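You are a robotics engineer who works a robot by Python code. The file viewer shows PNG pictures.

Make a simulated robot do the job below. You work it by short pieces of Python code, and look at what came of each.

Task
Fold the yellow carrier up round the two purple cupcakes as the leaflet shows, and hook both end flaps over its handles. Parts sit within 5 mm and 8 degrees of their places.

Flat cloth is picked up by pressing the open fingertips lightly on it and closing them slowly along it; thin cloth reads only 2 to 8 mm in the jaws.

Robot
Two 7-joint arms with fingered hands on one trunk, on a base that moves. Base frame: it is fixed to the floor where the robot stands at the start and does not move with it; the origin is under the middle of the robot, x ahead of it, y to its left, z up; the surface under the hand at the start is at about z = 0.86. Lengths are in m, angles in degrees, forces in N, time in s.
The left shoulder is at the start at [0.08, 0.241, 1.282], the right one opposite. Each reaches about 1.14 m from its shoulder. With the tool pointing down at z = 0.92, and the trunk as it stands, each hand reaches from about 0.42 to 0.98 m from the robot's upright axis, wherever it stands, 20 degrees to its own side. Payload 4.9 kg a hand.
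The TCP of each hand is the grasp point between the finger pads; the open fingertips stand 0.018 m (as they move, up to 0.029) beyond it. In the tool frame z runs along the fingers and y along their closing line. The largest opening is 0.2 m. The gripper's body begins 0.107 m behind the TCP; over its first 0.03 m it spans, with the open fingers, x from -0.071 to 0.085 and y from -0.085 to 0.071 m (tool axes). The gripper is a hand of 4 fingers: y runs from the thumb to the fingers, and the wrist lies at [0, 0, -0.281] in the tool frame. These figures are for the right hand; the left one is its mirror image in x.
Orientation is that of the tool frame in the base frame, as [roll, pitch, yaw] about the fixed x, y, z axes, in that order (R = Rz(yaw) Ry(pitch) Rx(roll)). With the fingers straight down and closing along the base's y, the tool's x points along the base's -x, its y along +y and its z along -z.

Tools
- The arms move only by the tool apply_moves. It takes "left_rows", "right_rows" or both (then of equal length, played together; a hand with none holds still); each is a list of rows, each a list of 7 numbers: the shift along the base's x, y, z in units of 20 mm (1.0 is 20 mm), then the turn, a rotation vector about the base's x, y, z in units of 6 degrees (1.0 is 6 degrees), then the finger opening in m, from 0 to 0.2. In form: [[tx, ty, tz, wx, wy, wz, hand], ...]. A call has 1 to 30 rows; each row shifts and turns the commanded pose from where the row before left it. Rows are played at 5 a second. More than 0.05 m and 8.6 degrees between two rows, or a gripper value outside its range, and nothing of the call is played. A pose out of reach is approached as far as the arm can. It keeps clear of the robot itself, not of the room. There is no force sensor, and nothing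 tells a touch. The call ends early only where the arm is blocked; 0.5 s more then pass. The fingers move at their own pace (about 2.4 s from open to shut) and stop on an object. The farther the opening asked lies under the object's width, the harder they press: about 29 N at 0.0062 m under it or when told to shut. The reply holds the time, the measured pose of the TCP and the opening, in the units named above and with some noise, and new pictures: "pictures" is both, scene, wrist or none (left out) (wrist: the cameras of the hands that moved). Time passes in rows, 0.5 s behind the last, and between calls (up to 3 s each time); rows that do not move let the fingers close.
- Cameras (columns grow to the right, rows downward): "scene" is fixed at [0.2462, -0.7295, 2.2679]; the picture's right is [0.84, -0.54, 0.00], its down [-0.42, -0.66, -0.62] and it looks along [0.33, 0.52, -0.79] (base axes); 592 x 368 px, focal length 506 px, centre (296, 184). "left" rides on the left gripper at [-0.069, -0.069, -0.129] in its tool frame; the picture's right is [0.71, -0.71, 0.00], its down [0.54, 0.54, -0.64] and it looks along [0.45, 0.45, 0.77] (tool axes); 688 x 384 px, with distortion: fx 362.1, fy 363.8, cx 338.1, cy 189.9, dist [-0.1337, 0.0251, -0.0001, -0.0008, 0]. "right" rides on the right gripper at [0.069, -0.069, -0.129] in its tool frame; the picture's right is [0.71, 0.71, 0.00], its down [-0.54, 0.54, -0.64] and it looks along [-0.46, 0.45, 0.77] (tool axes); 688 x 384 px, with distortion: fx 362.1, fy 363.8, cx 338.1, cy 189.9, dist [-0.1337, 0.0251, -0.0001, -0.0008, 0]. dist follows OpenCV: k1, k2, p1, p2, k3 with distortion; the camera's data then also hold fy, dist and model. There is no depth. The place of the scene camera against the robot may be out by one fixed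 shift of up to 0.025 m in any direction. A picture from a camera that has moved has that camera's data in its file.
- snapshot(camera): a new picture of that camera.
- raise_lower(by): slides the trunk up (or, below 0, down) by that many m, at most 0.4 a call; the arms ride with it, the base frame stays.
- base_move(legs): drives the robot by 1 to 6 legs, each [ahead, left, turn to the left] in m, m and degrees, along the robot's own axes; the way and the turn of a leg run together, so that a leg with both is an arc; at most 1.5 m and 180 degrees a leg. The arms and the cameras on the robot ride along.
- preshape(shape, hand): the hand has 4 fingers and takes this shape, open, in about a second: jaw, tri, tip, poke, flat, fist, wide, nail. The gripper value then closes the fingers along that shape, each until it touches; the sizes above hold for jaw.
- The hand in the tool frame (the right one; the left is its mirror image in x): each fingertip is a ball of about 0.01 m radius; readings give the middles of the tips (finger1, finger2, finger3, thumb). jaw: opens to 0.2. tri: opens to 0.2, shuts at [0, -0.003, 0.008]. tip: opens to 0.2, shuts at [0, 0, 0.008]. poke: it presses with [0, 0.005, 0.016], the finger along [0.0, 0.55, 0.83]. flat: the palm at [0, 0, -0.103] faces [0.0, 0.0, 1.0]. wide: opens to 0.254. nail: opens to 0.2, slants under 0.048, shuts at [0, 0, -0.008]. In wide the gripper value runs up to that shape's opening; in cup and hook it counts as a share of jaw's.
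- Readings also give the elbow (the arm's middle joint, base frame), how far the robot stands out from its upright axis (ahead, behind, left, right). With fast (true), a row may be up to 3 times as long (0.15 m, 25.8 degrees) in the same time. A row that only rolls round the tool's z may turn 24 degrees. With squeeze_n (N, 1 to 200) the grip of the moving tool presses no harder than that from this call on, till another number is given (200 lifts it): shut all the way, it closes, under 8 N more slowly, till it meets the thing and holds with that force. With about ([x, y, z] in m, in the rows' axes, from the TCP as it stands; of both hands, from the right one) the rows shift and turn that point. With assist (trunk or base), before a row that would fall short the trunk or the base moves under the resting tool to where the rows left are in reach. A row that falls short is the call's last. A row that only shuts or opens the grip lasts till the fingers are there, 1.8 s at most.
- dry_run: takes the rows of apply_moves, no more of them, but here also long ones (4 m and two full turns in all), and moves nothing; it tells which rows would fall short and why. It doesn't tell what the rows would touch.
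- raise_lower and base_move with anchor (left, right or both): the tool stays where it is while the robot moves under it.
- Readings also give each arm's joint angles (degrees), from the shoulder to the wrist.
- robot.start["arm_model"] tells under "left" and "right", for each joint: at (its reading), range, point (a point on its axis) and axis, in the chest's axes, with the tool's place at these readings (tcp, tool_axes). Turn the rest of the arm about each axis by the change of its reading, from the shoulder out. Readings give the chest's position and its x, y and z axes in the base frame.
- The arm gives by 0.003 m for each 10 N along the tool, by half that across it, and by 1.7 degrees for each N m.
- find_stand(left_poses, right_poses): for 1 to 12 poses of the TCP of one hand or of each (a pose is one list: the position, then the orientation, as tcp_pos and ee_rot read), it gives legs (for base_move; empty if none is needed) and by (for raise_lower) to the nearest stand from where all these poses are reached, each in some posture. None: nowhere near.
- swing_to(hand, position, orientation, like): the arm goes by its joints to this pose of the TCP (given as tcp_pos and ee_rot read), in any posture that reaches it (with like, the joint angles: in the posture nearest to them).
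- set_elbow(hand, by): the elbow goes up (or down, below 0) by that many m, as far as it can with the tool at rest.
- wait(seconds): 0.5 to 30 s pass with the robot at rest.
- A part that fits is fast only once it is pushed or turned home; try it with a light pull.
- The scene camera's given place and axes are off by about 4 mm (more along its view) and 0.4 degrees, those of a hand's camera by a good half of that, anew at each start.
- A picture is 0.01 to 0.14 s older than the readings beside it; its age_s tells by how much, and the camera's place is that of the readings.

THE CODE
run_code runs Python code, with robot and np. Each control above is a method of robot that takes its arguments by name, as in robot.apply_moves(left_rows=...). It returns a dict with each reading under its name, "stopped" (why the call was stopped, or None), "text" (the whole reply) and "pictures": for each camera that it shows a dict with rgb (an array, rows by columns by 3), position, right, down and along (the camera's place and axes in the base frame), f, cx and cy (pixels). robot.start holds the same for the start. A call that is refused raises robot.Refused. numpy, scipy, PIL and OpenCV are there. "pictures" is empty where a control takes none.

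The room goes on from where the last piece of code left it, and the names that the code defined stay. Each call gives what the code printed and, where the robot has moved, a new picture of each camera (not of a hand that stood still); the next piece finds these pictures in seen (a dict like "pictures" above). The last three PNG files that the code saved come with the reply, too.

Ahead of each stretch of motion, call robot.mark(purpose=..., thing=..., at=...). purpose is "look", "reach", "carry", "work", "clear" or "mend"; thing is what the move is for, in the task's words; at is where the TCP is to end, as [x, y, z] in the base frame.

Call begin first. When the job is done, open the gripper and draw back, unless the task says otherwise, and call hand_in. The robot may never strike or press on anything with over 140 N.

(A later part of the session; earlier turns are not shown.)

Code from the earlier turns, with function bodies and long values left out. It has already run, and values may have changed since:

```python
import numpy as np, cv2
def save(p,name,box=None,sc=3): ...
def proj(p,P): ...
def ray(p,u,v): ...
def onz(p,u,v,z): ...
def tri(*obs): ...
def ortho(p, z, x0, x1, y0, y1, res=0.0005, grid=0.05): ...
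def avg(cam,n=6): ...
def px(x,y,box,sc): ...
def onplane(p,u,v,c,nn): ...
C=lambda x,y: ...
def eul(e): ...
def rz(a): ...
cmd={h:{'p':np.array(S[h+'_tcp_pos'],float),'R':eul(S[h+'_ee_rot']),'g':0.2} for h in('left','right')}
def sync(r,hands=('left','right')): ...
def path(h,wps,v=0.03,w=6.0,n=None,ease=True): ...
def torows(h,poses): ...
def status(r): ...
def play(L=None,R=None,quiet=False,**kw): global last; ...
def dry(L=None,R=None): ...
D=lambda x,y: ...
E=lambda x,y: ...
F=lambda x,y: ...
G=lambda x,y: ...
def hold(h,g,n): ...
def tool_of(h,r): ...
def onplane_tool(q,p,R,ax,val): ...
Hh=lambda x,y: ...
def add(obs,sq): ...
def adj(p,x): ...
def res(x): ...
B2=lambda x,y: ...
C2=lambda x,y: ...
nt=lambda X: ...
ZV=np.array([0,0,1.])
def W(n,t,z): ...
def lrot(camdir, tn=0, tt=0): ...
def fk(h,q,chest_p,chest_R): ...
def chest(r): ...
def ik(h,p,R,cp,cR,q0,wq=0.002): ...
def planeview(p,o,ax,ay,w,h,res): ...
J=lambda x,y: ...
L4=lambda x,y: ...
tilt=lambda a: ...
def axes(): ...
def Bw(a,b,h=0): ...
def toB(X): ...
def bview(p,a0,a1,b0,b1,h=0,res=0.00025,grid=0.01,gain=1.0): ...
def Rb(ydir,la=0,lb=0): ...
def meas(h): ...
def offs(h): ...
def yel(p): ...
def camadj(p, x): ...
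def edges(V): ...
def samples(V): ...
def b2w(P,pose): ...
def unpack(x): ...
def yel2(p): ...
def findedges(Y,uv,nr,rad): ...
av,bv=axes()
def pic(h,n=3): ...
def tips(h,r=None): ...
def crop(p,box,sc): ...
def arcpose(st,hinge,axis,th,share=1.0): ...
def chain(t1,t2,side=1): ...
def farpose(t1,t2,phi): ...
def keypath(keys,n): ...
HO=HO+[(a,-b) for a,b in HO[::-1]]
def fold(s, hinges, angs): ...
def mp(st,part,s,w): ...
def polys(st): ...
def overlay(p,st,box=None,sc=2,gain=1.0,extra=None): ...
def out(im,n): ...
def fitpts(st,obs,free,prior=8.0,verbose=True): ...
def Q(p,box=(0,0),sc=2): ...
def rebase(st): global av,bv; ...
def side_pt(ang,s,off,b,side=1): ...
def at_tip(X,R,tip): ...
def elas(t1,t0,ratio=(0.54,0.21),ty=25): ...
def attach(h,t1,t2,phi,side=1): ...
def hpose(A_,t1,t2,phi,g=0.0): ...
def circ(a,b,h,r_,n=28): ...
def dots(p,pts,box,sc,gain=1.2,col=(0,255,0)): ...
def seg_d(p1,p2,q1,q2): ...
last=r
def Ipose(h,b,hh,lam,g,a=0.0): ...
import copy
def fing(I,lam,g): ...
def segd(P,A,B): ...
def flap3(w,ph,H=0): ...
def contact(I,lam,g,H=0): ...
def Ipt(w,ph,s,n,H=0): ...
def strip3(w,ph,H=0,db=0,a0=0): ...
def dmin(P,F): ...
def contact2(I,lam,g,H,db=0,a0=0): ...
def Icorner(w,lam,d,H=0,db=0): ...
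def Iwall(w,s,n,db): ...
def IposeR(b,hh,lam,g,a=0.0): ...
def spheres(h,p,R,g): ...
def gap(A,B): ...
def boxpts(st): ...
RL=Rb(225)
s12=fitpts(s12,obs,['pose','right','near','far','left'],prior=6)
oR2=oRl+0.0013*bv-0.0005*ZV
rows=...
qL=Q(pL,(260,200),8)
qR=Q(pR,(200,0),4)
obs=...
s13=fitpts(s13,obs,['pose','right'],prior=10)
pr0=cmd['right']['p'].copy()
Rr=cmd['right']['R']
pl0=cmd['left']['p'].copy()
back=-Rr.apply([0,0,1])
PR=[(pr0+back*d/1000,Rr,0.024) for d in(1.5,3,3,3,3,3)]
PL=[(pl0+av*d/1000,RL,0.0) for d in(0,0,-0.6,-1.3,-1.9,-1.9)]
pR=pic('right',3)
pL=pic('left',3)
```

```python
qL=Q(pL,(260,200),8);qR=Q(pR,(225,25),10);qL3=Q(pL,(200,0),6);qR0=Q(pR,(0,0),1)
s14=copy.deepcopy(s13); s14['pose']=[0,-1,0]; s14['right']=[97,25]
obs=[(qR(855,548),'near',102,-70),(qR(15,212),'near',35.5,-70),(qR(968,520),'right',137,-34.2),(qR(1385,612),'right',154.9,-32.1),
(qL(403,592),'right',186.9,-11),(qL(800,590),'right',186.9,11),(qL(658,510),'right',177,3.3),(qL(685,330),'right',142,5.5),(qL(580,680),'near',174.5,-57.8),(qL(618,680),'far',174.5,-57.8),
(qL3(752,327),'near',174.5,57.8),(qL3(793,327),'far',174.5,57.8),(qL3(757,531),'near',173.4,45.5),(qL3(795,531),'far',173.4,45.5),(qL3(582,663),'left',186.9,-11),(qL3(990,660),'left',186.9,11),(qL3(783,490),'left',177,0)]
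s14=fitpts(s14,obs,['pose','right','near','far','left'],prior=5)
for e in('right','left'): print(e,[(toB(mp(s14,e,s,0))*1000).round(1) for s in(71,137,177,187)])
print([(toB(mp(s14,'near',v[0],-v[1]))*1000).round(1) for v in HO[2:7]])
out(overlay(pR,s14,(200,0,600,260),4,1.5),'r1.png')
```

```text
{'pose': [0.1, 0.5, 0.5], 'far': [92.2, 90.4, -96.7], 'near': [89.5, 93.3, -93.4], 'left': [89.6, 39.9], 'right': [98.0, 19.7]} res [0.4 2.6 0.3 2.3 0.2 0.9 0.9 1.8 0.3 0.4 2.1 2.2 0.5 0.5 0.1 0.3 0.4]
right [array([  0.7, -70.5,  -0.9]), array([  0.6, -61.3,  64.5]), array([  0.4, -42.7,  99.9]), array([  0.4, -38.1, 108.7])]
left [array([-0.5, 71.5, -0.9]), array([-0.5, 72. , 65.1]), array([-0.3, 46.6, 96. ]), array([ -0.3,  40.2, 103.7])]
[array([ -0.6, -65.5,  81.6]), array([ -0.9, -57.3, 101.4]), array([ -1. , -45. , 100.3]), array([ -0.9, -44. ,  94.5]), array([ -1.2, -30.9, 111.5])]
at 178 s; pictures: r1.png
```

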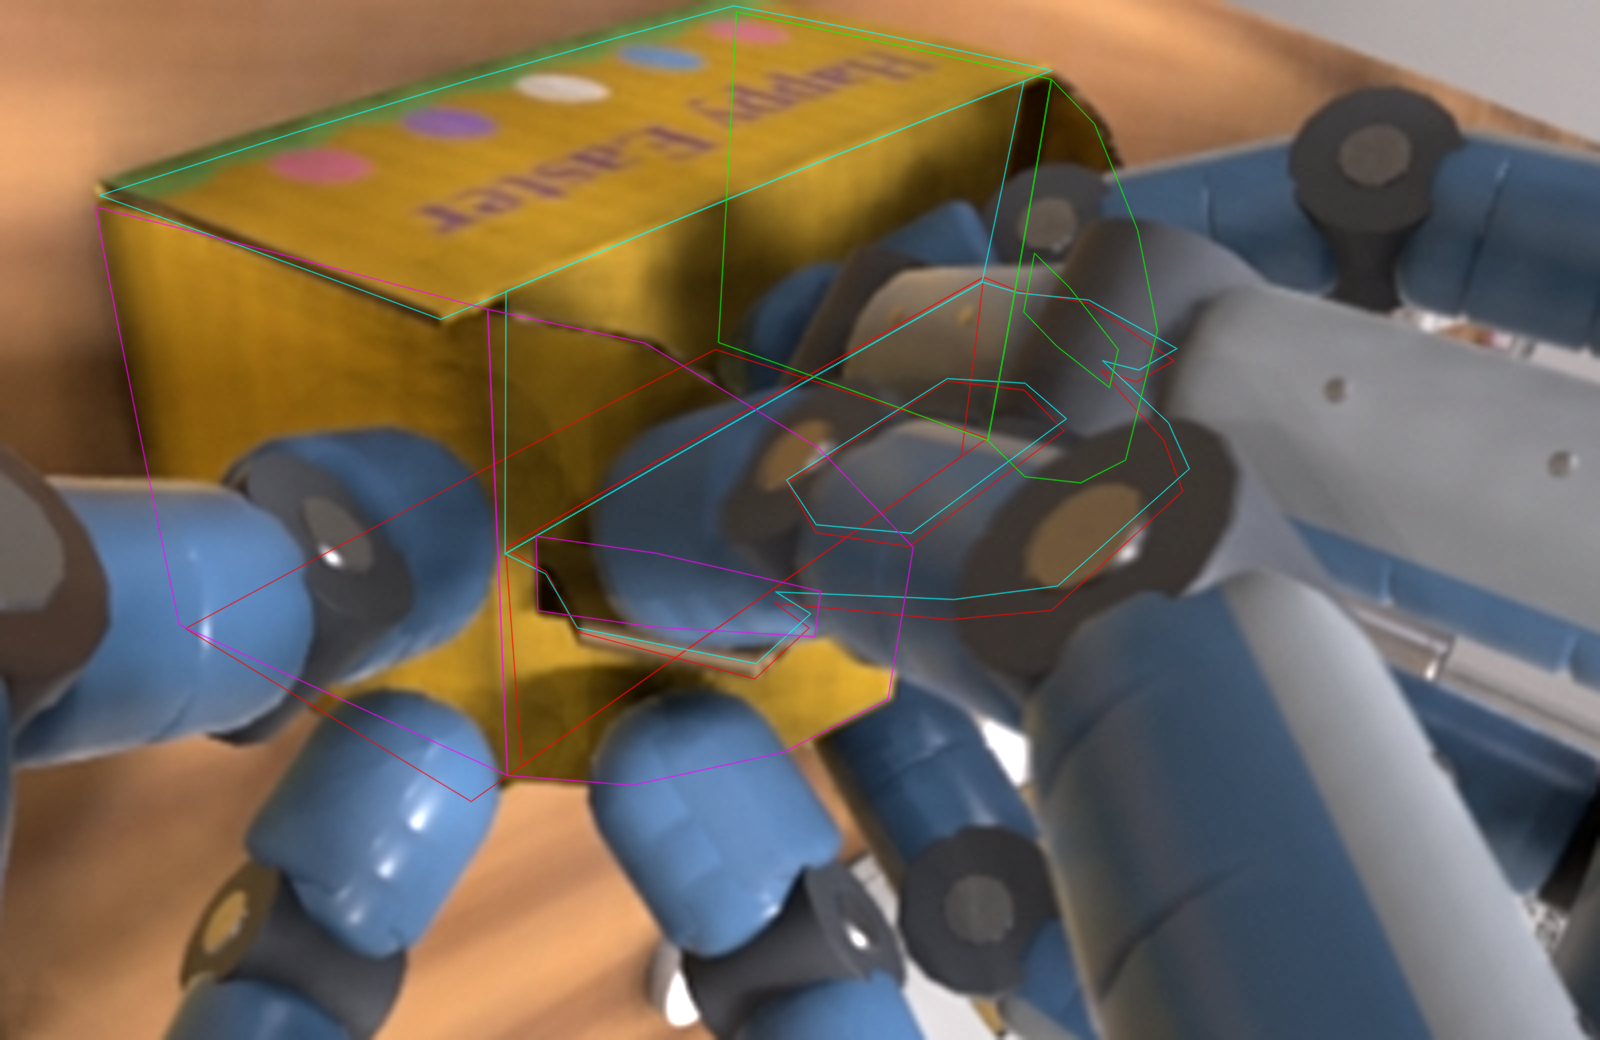

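```python
st=s14
oR3=oR2-0.0013*bv
PR=[]
for b,hh,lam,g in [(60.8,92.7,47,.024),(59.6,92.2,47,.024),(60.6,91.7,47,.024),(62.2,91,47,.024),(63.7,90.2,47,.024),(64.9,89.5,47,.024),(64.9,89.5,47,.024),(67,91.5,47,.024),(72,96,47,.024),(81,103,46,.028),(92,111,45,.033),(102,117,44,.038),(106,119,43.5,.042)]:
    q=IposeR(-b,hh,lam,g,0.6); PR.append((q[0]+oR3,q[1],g))
robot.mark(purpose="work",thing="right end flap: seat it in the notch and let go",at=PR[-1][0].tolist())
r=play(R=PR,squeeze_n=20)
pR=pic('right',3);pL=pic('left',3)
out(np.clip(crop(pL,(260,200,420,340),8)*1.9,0,255).astype(np.uint8),'l2.png')
out(np.clip(crop(pR,(200,0,600,260),4)*1.5,0,255).astype(np.uint8),'r2.png')
```

```text
t 181.1 stopped None
left [0.6969, -0.0034, 0.9457] [-179.6, 0.0, -17.3] g 0.009 err mm [ 0.3 -1.8  2.1] deg [ 0.4 -0.1 -0. ] J [25.6, 83.3, -100.2, 107.2, 79.9, -82.6, -50.1] elb [0.4355, 0.3139, 1.2899]
right [0.7572, -0.1139, 0.9734] [145.8, -29.3, 171.7] g 0.0431 err mm [ 1.3 -0.8  1.1] deg [ 0.3  0.1 -0.2] J [65.1, 61.5, -91.2, 110.6, 96.0, -69.7, -7.0] elb [0.6637, -0.6568, 1.1366]
at 181 s; pictures: scene, right, l2.png, r2.png
```

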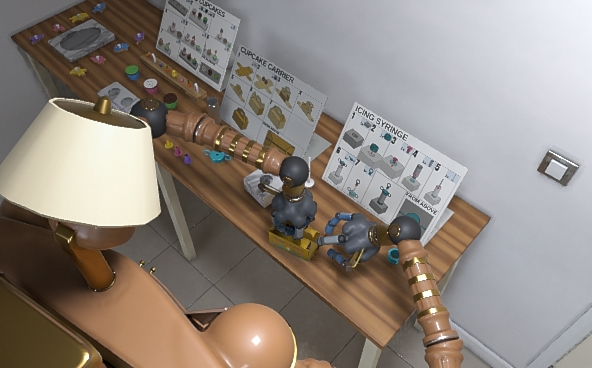

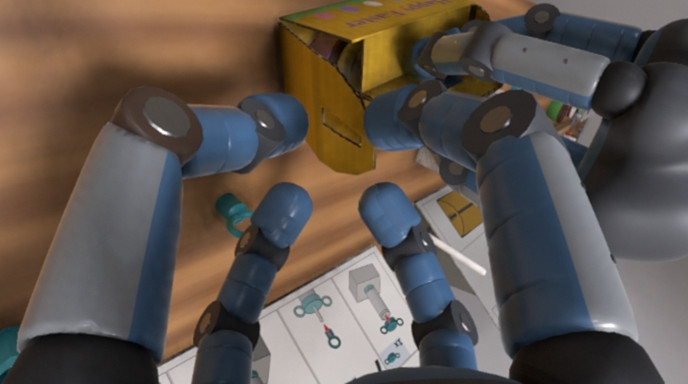

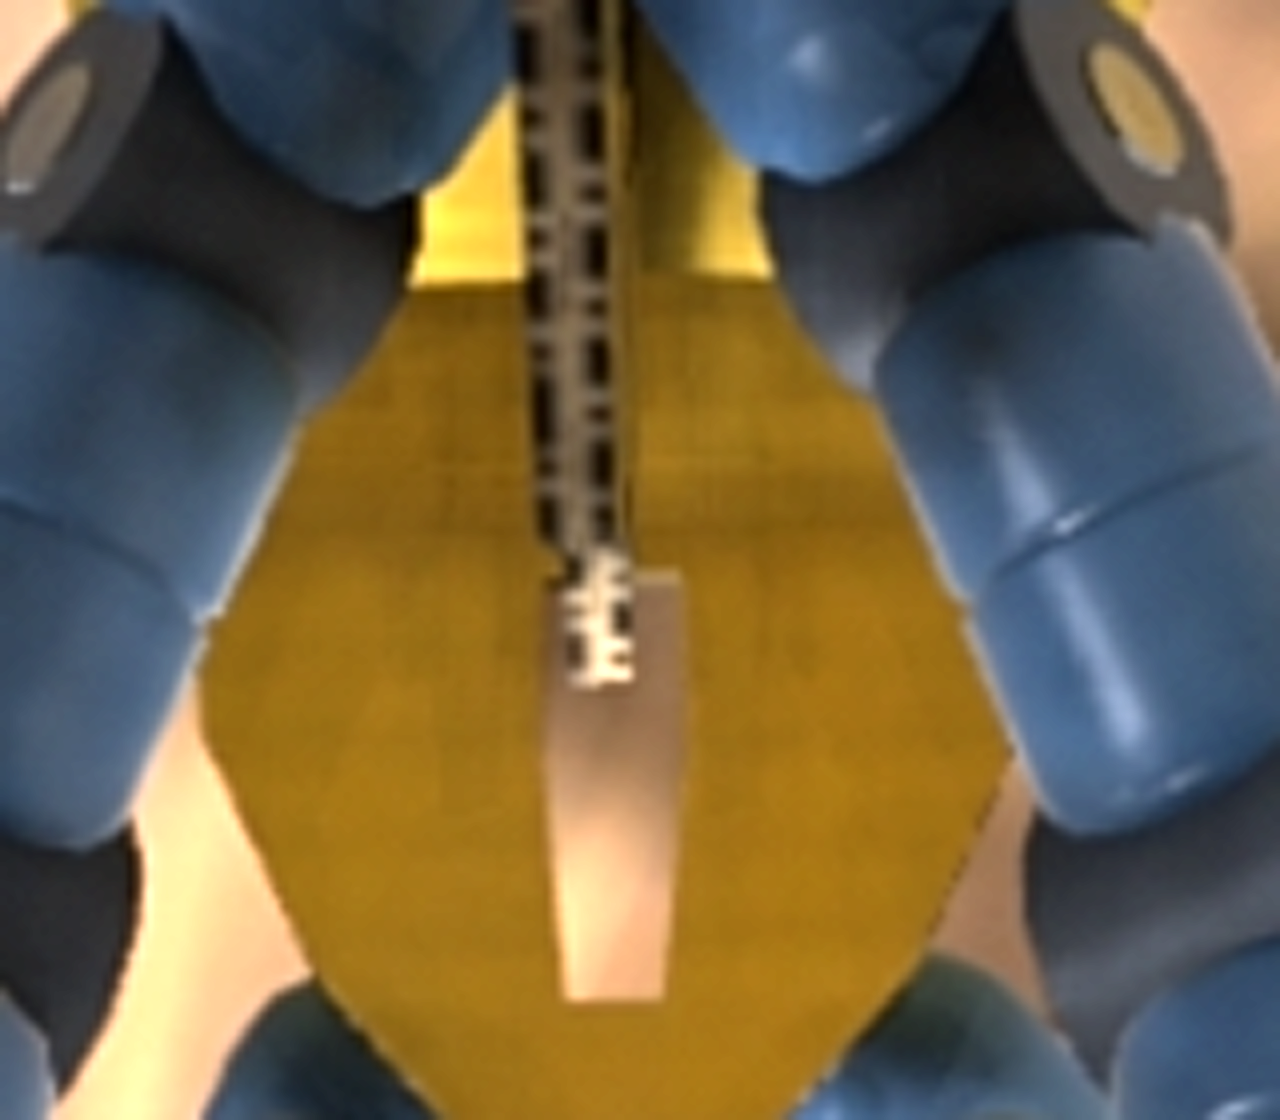

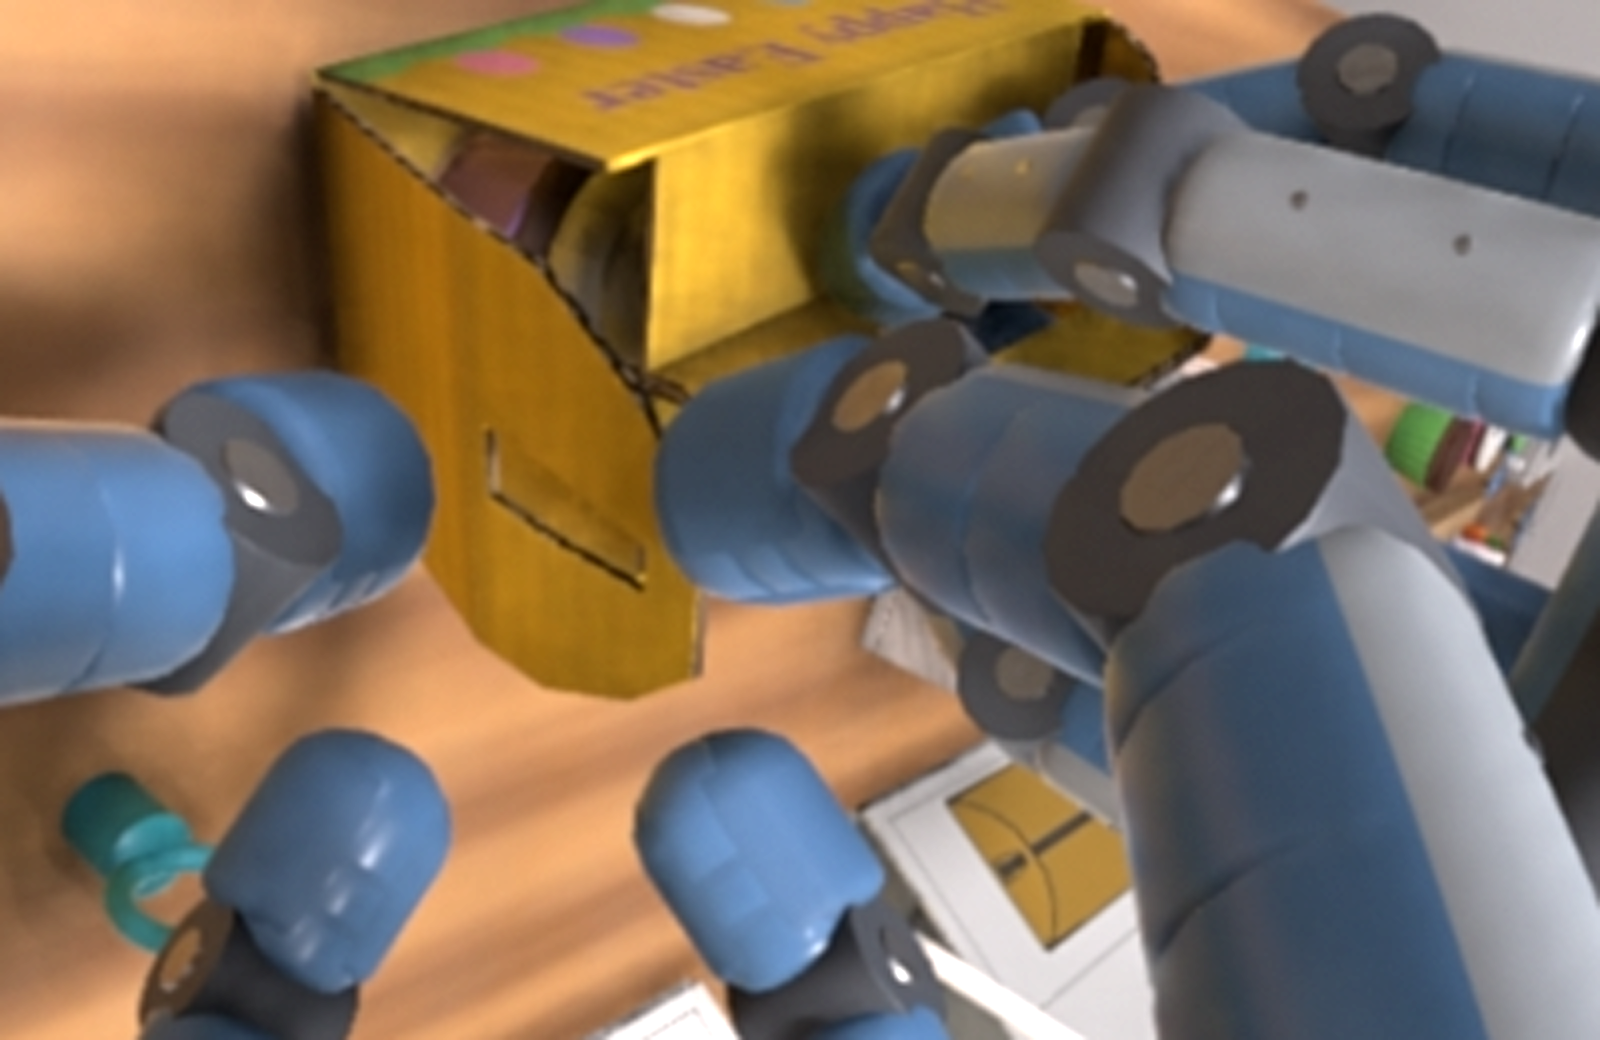

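```python
qL=Q(pL,(260,200),8);qR=Q(pR,(200,0),4)
s15=copy.deepcopy(s14); s15['right']=[68,2]
obs=[(qR(608,164),'near',102,-70),(qR(316,72),'near',35.5,-70),(qR(1100,15),'near',102,70),(qR(648,375),'near',137,-60),(qR(543,262),'right',137,-34.2),(qR(489,428),'right',142,-5.5),(qR(492,495),'right',142,5.5),(qR(641,585),'right',177,3.3),(qR(697,677),'right',186.9,11),(qR(628,699),'right',174.9,22),(qR(545,686),'right',154.9,32.1),(qR(476,638),'right',137,34.2),
(qL(565,1000),'right',177,-3.3),(qL(663,1000),'right',177,3.3),(qL(682,575),'right',142,5.5),(qL(200,718),'right',154.9,-32.1),(qL(580,685),'near',174.5,-57.8),(qL(618,683),'far',174.5,-57.8)]
s15=fitpts(s15,obs,['pose','right'],prior=10)
print([(toB(mp(s15,'right',s,0))*1000).round(1) for s in(71,137,170,187)])
print(tips('right')*1000)
out(overlay(pR,s15,(200,0,600,260),4,1.5),'r1.png')
```

```text
{'pose': [-0.2, -0.2, 0.3], 'far': [92.2, 90.4, -96.7], 'near': [89.5, 93.3, -93.4], 'left': [89.6, 39.9], 'right': [69.4, 13.1]} res [ 2.   1.6  3.5  0.3 21.   0.4  0.3  2.   0.7  1.6  1.   1.8  0.9  1.1
  1.4  1.9  0.3  0.5]
[array([  0.2, -71.2,  -0.9]), array([  0.3, -94.3,  60.9]), array([  0.3, -98.6,  93.6]), array([   0.3, -100.8,  110.5])]
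[[ -20.53389736 -107.07124455  119.30243772]
 [  23.09246603 -107.53618256  120.5611075 ]
 [  22.78187226 -138.68964832   89.81090257]
 [ -20.2809294  -138.45354693   90.83039696]]
at 181 s; pictures: r1.png
```

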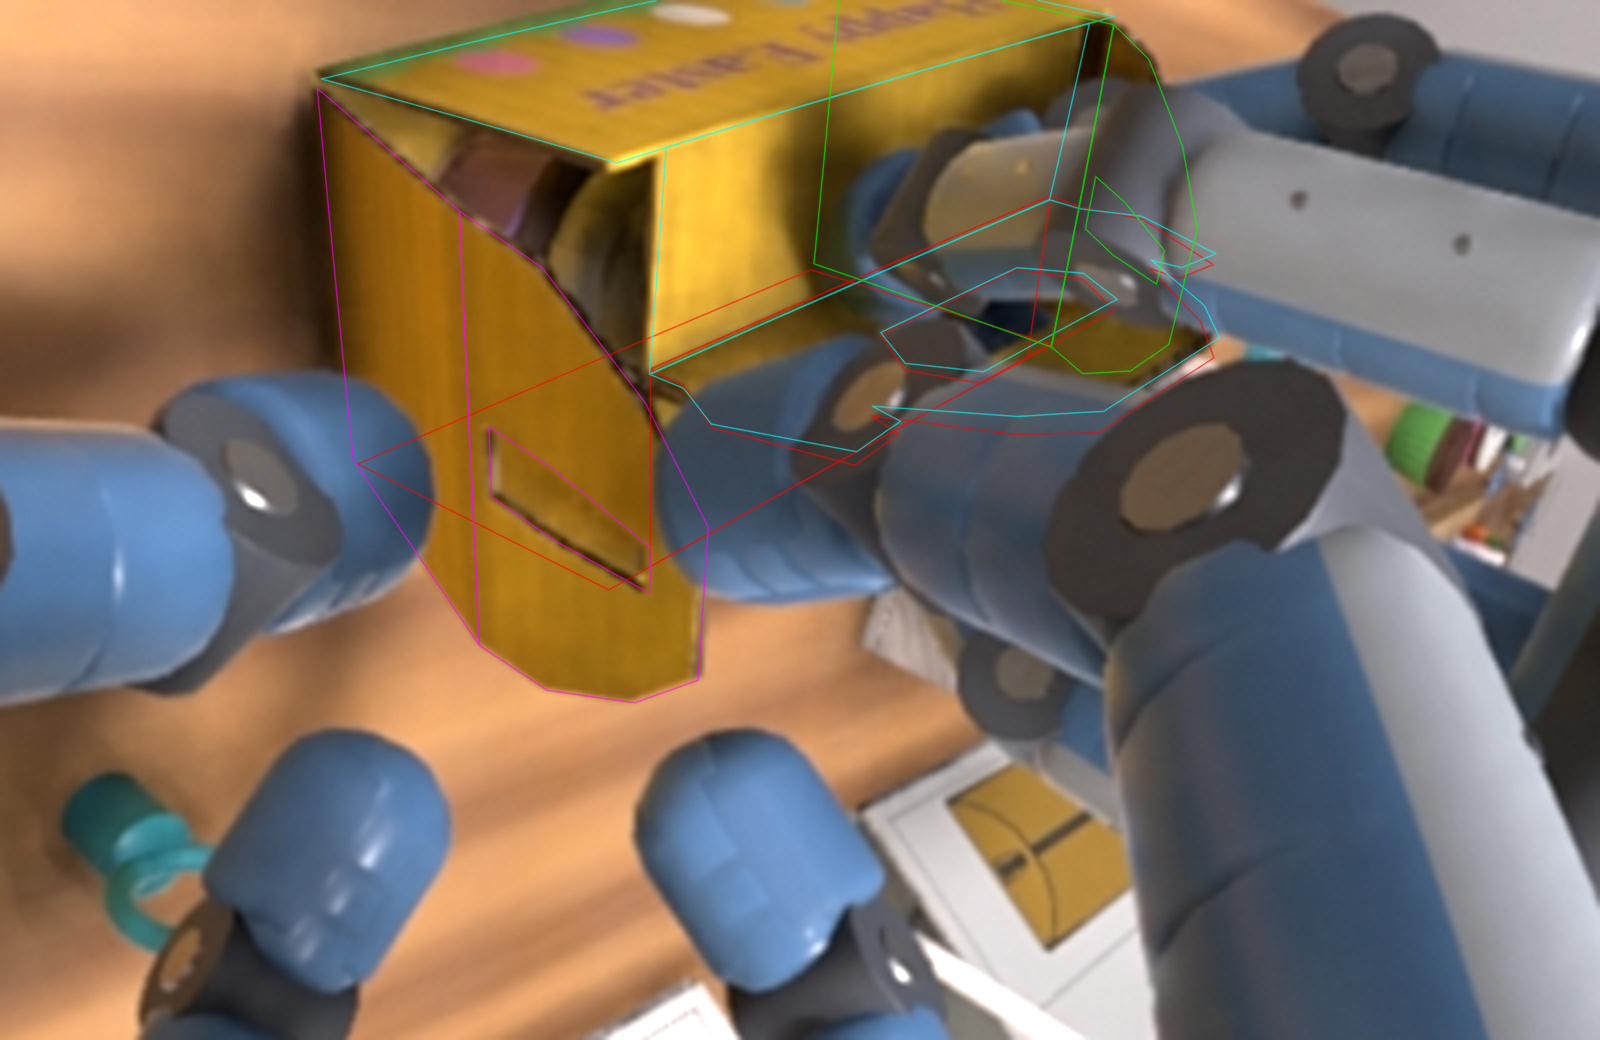

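```python
st=s15
def PposeR(b,hh,lam,g,a=0.0):
    R=Rb(45,0,-lam); return (Bw(a/1000,-b/1000,hh/1000)-R.apply([0,0,0.008]),R,g)
def Pc(w,psi,d=33): return np.array([71.2+66*np.cos(np.radians(w))+d*np.cos(np.radians(psi)),-0.9+66*np.sin(np.radians(w))+d*np.sin(np.radians(psi))])
rows=[(122,107,41.5,.042),(118.3,110,38,.042),(111,110.6,33.5,.042),(104.5,106,30,.038),(102,96.5,27,.033),(105,89.5,24.5,.027),(112.5,86.4,21,.02),(121.2,82.1,17,.013),(126.5,78.7,14.5,0.0),(128.5,77.3,13.5,0.0),(129.2,76.8,13,0.0)]
for w,psi,lam in[(41,72,12),(35,77,10.5),(28,83,9),(21,88,8),(15,91,8),(12,92,8)]: rows.append((*Pc(w,psi),lam,0.0))
SL=spheres('left',np.array(last['left_tcp_pos']),RL,0.006)
oR4=oR3-0.0006*av-0.0005*ZV+0.0005*bv
PR=[]
for b,hh,lam,g in rows:
    q=PposeR(b,hh,lam,g,0.3); PR.append((q[0]+oR4,q[1],g)); S=spheres('right',q[0],q[1],max(g,0.006))
    print(round(b,1),round(hh,1),lam,'hands',round(gap(SL,S)*1000,1),'flap now',round(gap(S,boxpts(st))*1000,1))
dry(None,PR);
```

```text
122 107 41.5 hands 42.7 flap now 4.8
118.3 110 38 hands 36.6 flap now 5.6
111 110.6 33.5 hands 26.5 flap now 6.8
104.5 106 30 hands 19.6 flap now 6.1
102 96.5 27 hands 16.6 flap now 3.1
105 89.5 24.5 hands 19.9 flap now -0.6
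112.5 86.4 21 hands 26.1 flap now -8.1
121.2 82.1 17 hands 28.6 flap now -4.9
126.5 78.7 14.5 hands 27.9 flap now -3.8
128.5 77.3 13.5 hands 27.4 flap now -2.7
129.2 76.8 13 hands 26.9 flap now -2.3
131.2 73.8 12 hands 26.5 flap now -0.9
132.7 69.1 10.5 hands 24.4 flap now 0.5
133.5 62.8 9 hands 22.0 flap now -1.5
134.0 55.7 8 hands 20.7 flap now -2.0
134.4 49.2 8 hands 22.2 flap now -1.4
134.6 45.8 8 hands 23.0 flap now -2.0
every row is in reach
right fingertips at the last pose, as now bent (base frame): [[0.73, -0.11, 0.911], [0.769, -0.09, 0.911], [0.789, -0.128, 0.905], [0.751, -0.148, 0.905]]
at 181 s; pictures: scene
```

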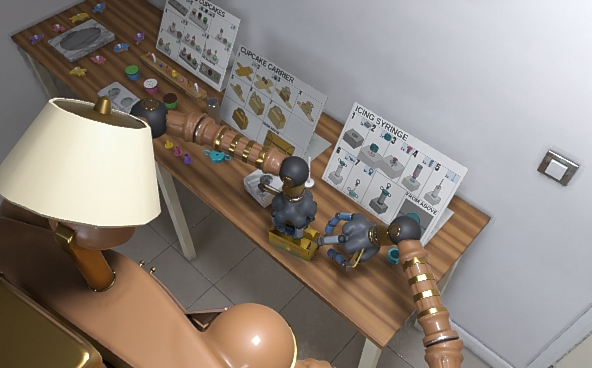

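```python
robot.mark(purpose="mend",thing="right end flap: pinch it to crease it",at=PR[10][0].tolist())
PRall=PR
r=play(R=PRall[:11],squeeze_n=12)
print(tips('right')*1000)
pR=pic('right',3);pL=pic('left',3)
out(overlay(pR,dict(st,right=[45,25]),(160,0,560,260),4,1.5),'r1.png')
out(overlay(pL,dict(st,right=[45,25]),(250,200,430,360),7,1.6),'l1.png')
```

```text
t 183.8 stopped None
left [0.6969, -0.0035, 0.9458] [-179.5, 0.0, -17.4] g 0.0086 err mm [ 0.3 -1.9  2.2] deg [ 0.5 -0.1 -0.1] J [25.6, 83.3, -100.2, 107.2, 79.9, -82.6, -50.1] elb [0.4374, 0.3172, 1.2889]
right [0.757, -0.1155, 0.948] [170.6, -9.1, 163.3] g 0.0056 err mm [0.5 0.8 1.3] deg [ 0.1 -0.1 -0.2] J [50.8, 75.9, -96.8, 114.5, 80.2, -78.2, 17.0] elb [0.7446, -0.5852, 1.2369]
[[  -8.19049216 -118.33588562   80.04971119]
 [  10.33933699 -117.86630268   79.08279678]
 [   8.52645379 -136.18290083   75.13872697]
 [  -8.65601172 -136.17874345   74.9875263 ]]
at 184 s; pictures: scene, right, r1.png, l1.png
```

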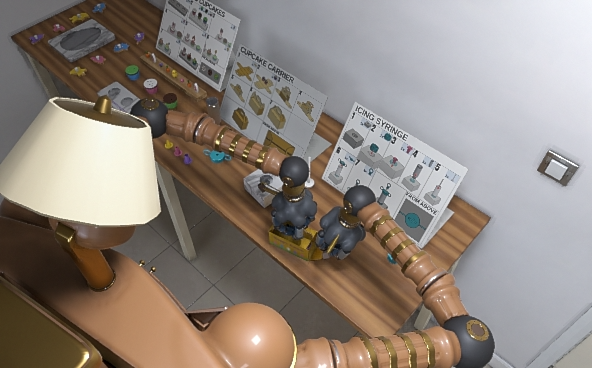

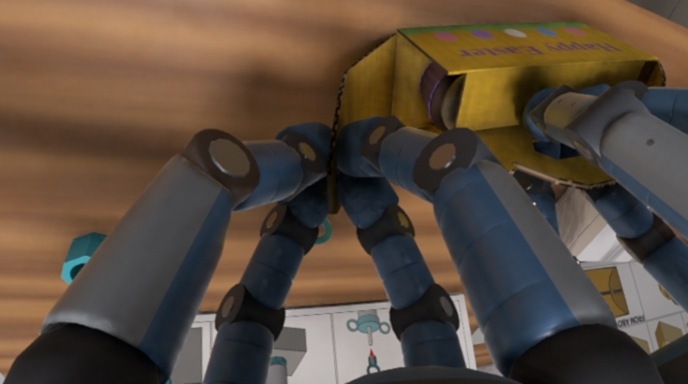

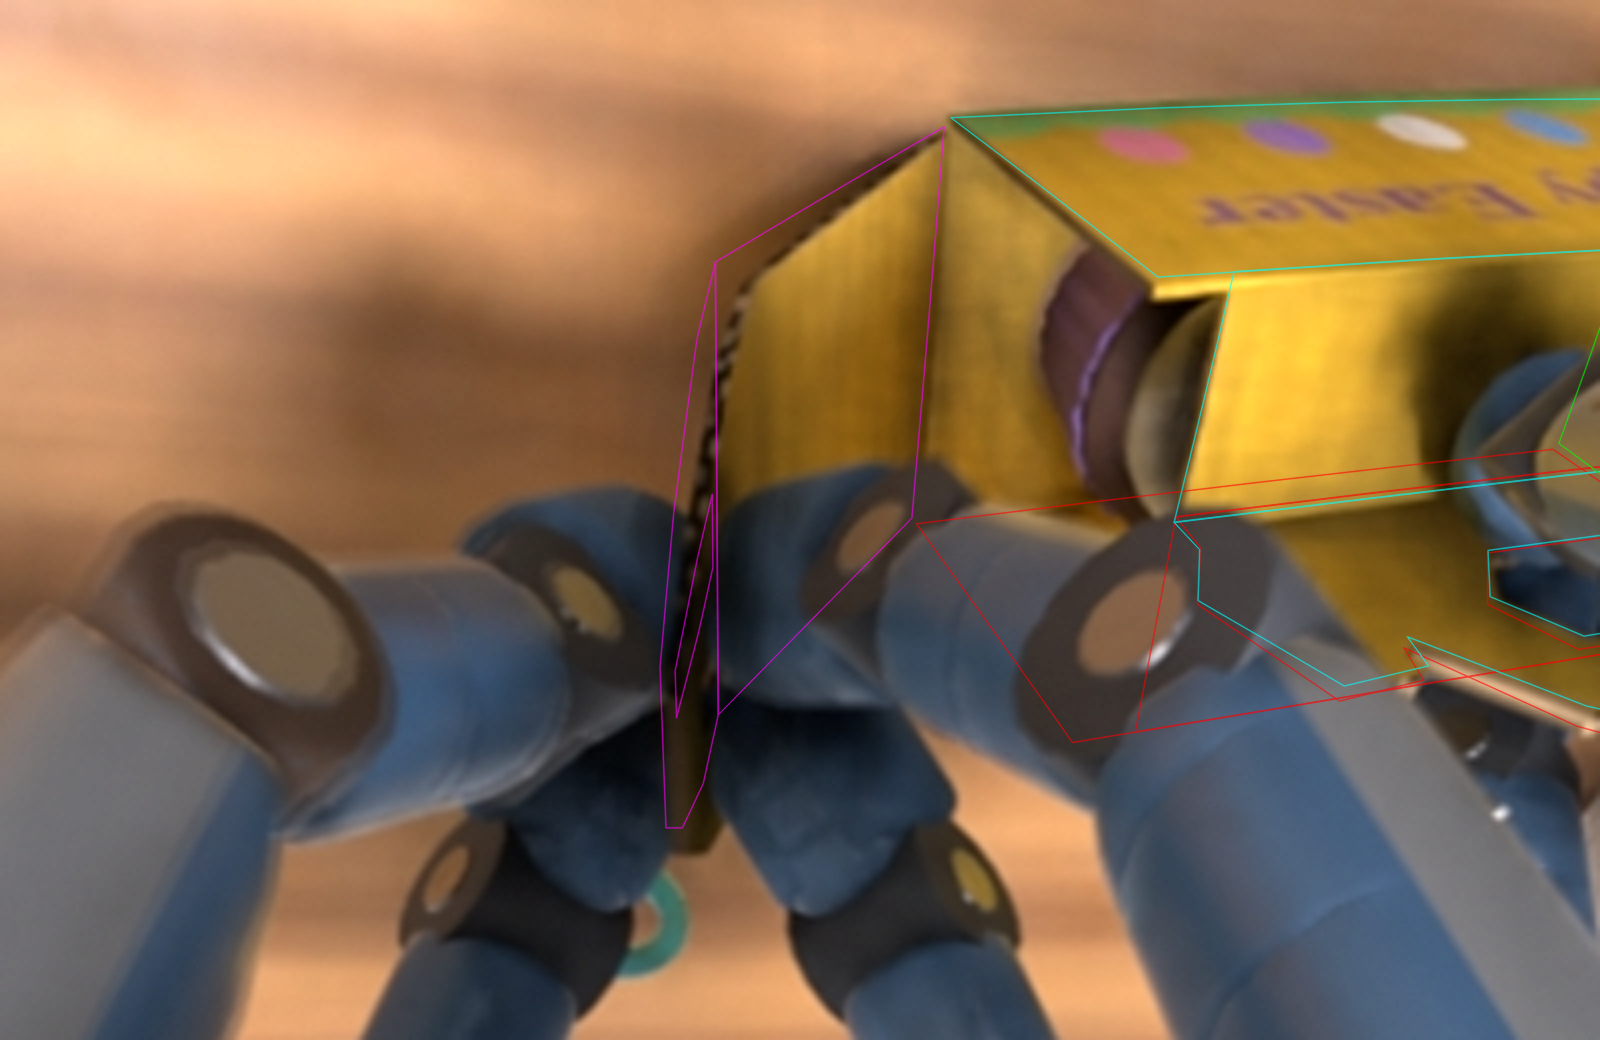

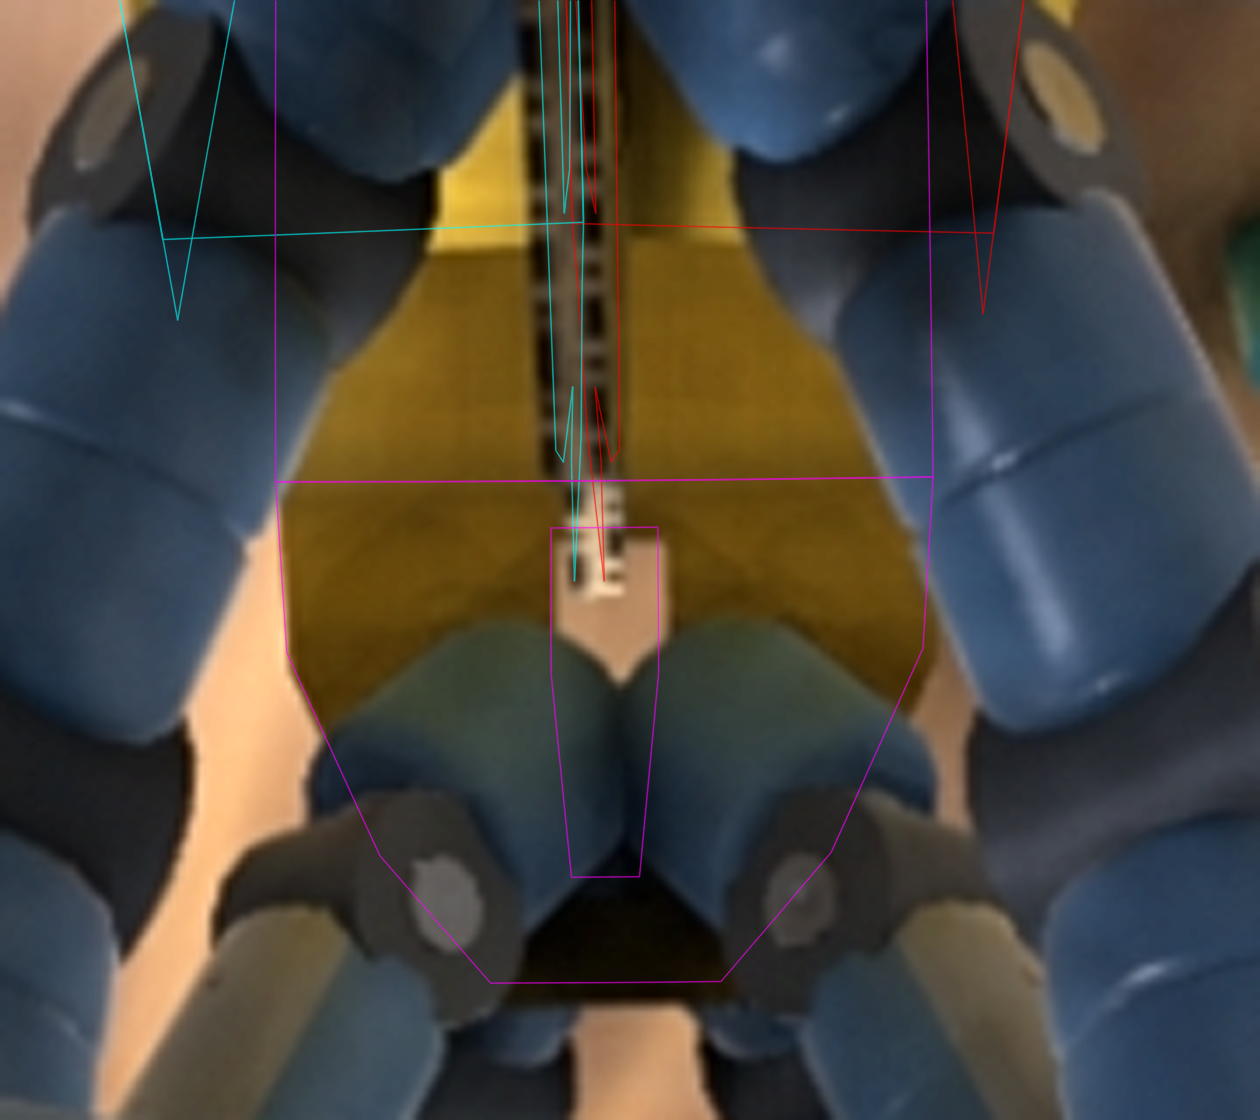

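```python
oR4=oR4-0.0015*bv-0.0008*ZV
PR=[]
for w,psi,lam in[(48,68,12.5),(43,72,11.5),(37,77,10.5),(31,82,9.5),(25,86.5,8.5),(19.5,89.5,8),(15.5,91.3,8),(13,92,8)]:
    P=Pc(w,psi,30.5); q=PposeR(P[0],P[1],lam,0.0,0.3); PR.append((q[0]+oR4,q[1],0.0)); print(P.round(1),round(gap(SL,spheres('right',q[0],q[1],0.006))*1000,1))
robot.mark(purpose="work",thing="right end flap: crease it",at=PR[-1][0].tolist())
r=play(R=PR,squeeze_n=12)
print(tips('right')*1000)
pR=pic('right',3);pL=pic('left',3)
out(overlay(pR,dict(st,right=[13,79]),(160,0,560,260),4,1.5),'r1.png')
out(overlay(pL,dict(st,right=[13,79]),(250,200,430,360),7,1.6),'l1.png')
```

```text
[126.8  76.4] 23.3
[128.9  73.1] 23.0
[130.8  68.5] 22.6
[132.   63.3] 21.7
[132.9  57.4] 20.7
[133.7  51.6] 21.0
[134.1  47.2] 22.2
[134.4  44.4] 23.1
t 186.2 stopped None
left [0.6969, -0.0035, 0.9457] [-179.5, 0.0, -17.3] g 0.0089 err mm [ 0.3 -1.9  2.1] deg [ 0.5 -0.1 -0. ] J [25.6, 83.2, -100.2, 107.2, 79.8, -82.5, -50.1] elb [0.432, 0.3153, 1.2913]
right [0.7604, -0.123, 0.9141] [174.6, -5.5, 163.2] g 0.0037 err mm [ 1.  -1.4  0.4] deg [-0.3 -0.1  0.2] J [48.2, 76.1, -100.4, 112.7, 76.4, -79.1, 18.6] elb [0.7478, -0.5701, 1.2368]
[[  -8.41342208 -127.65218645   45.0599093 ]
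 [   7.56688357 -127.47127446   45.25252825]
 [   8.97572482 -143.56574906   43.47684425]
 [  -6.78956064 -144.50315887   43.0805654 ]]
at 186 s; pictures: scene, right, r1.png, l1.png
```

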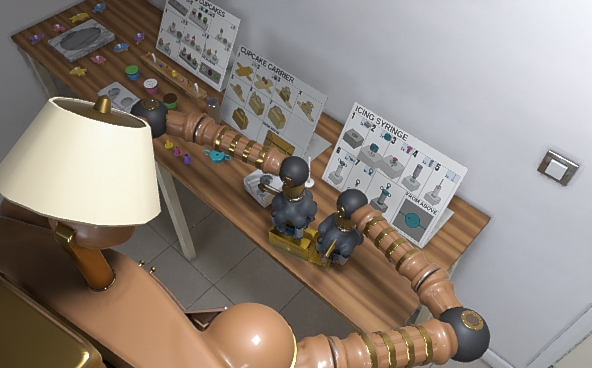

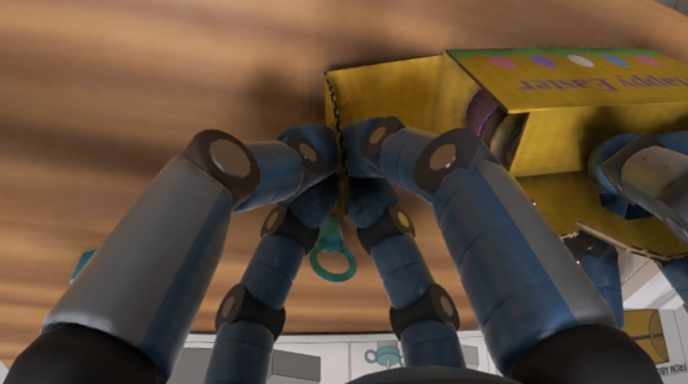

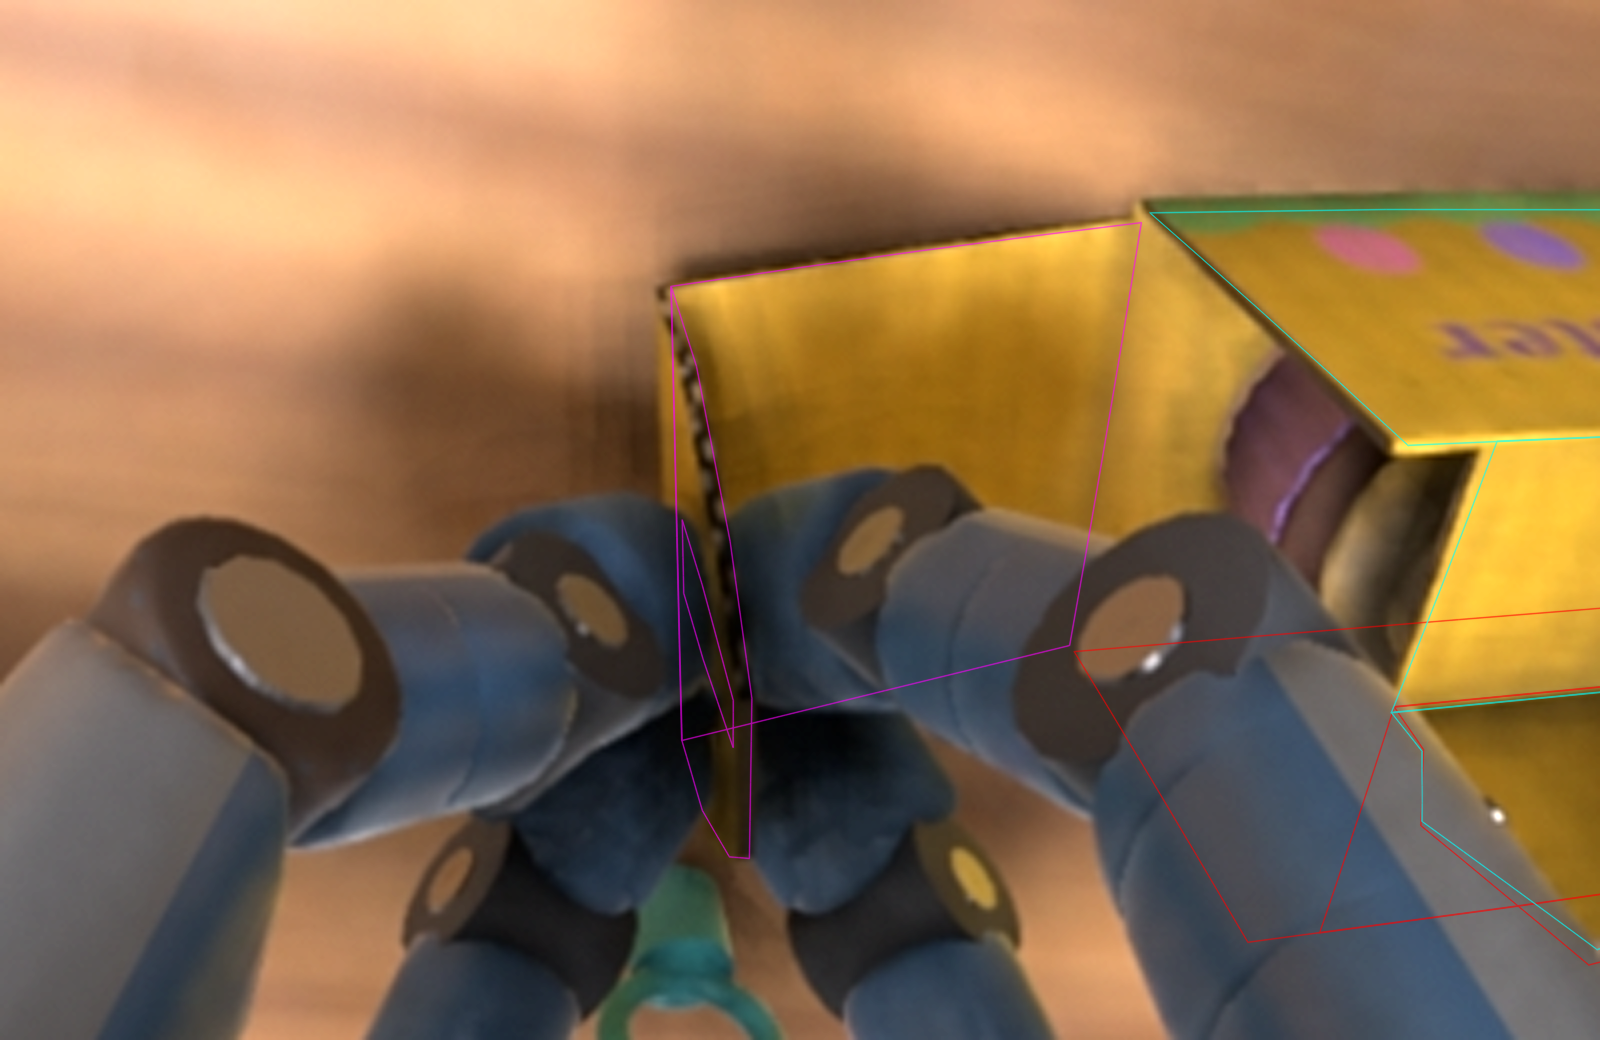

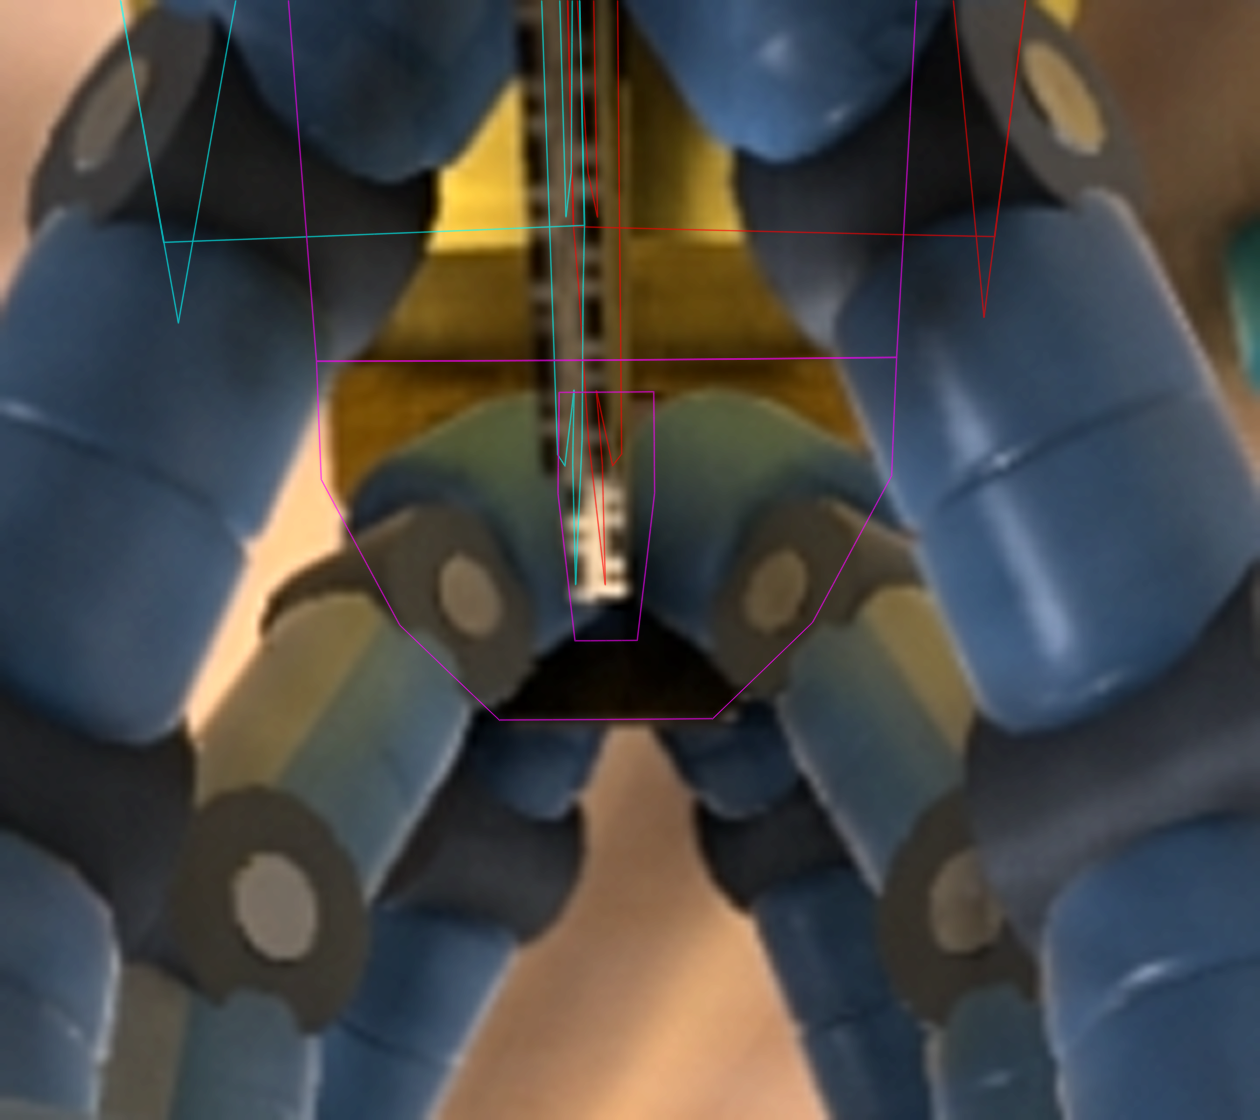

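```python
PR=[]
for (w,lam,g) in[(16,8,0.0),(23,9,0.0),(31,11,0.0),(38,13.5,0.010),(42,16,0.018)]:
    P=Pc(w,91,30.5); q=PposeR(P[0],P[1],lam,g,0.3); PR.append((q[0]+oR4,q[1],g))
for b,hh,lam,g in[(119.6,86,19,.024),(120,100,23,.024),(126,110,28.5,.024),(138,110,35,.018),(148,96,42,.011),(151,74,48.5,.004),(147,50,53.5,.004),(141,33,56,.004)]:
    q=PposeR(b,hh,lam,g,0.3); PR.append((q[0]+oR3,q[1],g))
n1=len(PR)
for w in(40,45,51,57,62,66,68):
    lam=56; I=Icorner(w,lam,np.interp(w,[40,68],[9,11.5]),0,1.0); I[1]=max(I[1],30.5)
    q=IposeR(-I[0],I[1],lam,0.004,0.3); PR.append((q[0]+oR3,q[1],0.004))
B42=boxpts(dict(st,right=[42,49]))
for i,(p,R,g) in enumerate(PR):
    S=spheres('right',p,R,max(g,0.005)); print(i,(toB(p)*1000).round(),'hands',round(gap(SL,S)*1000),'flap',round(gap(S,B42)*1000,1),'low',round((S[:,2]-S[:,3]).min()*1000-860.6))
r=dry(None,PR)
```

```text
0 [  -1. -136.   54.] hands 23 flap -9.7 low 37
1 [  -1. -134.   62.] hands 22 flap -8.9 low 44
2 [  -1. -130.   70.] hands 22 flap -9.1 low 52
3 [  -1. -125.   77.] hands 23 flap -3.4 low 58
4 [  -1. -123.   80.] hands 26 flap 3.0 low 60
5 [  -0. -122.   94.] hands 30 flap 3.1 low 72
6 [  -0. -123.  107.] hands 34 flap 3.8 low 85
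7 [  -0. -130.  117.] hands 44 flap 11.2 low 94
8 [  -0. -142.  117.] hands 61 flap 14.3 low 94
9 [  -0. -153.  102.] hands 77 flap 11.3 low 80
10 [  -0. -157.   79.] hands 88 flap 14.4 low 59
11 [  -0. -153.   55.] hands 95 flap 10.4 low 33
12 [  -0. -148.   37.] hands 96 flap 4.5 low 14
13 [  -0. -141.   28.] hands 93 flap 2.2 low 5
14 [  -0. -136.   30.] hands 89 flap -1.8 low 7
15 [  -0. -131.   34.] hands 82 flap -5.5 low 11
16 [  -0. -125.   38.] hands 76 flap -6.9 low 15
17 [  -0. -120.   41.] hands 70 flap -8.8 low 17
18 [  -0. -116.   42.] hands 65 flap -11.1 low 19
19 [  -0. -114.   43.] hands 63 flap -11.5 low 20
every row is in reach
right fingertips at the last pose, as now bent (base frame): [[0.738, -0.094, 0.909], [0.753, -0.086, 0.91], [0.757, -0.095, 0.896], [0.743, -0.102, 0.896]]
at 186 s; pictures: scene
```

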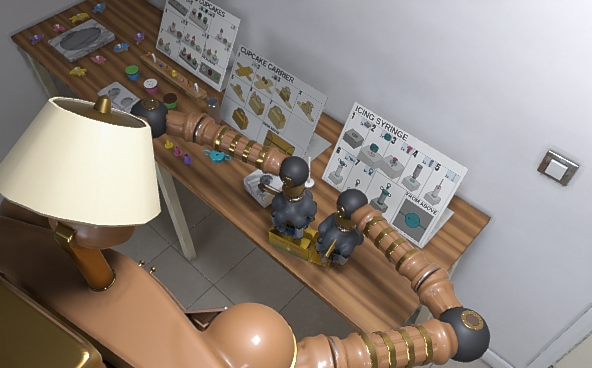

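```python
PR[13]=(PR[13][0]+0.002*ZV,PR[13][1],PR[13][2])
robot.mark(purpose="work",thing="right end wall of the yellow carrier: fold up with its creased flap",at=PR[-1][0].tolist())
r=play(R=PR,squeeze_n=12)
print(tips('right')*1000)
pR=pic('right',3);pL=pic('left',3)
out(np.clip(crop(pL,(260,200,420,340),8)*1.9,0,255).astype(np.uint8),'l2.png')
out(np.clip(crop(pR,(200,0,600,260),4)*1.5,0,255).astype(np.uint8),'r2.png')
```

```text
t 190.7 stopped None
left [0.6967, -0.0029, 0.9457] [-179.5, 0.1, -17.3] g 0.009 err mm [ 0.1 -1.3  2.1] deg [ 0.5 -0.1 -0. ] J [25.6, 83.2, -100.2, 107.1, 79.9, -82.6, -50.2] elb [0.4339, 0.3129, 1.2913]
right [0.7519, -0.1029, 0.9065] [133.7, -35.9, 178.1] g 0.0101 err mm [ 2.5 -1.6  0.9] deg [-0.   0.  -0.4] J [68.9, 51.0, -94.8, 101.9, 101.0, -66.7, -23.0] elb [0.6148, -0.6472, 1.0669]
[[  -7.94452653 -103.81284757   47.23297645]
 [   9.51595771 -104.70807615   47.66893036]
 [   9.7982742  -115.02277691   35.43507382]
 [  -6.26047569 -115.97911244   33.34175722]]
at 192 s; pictures: scene, right, l2.png, r2.png
```

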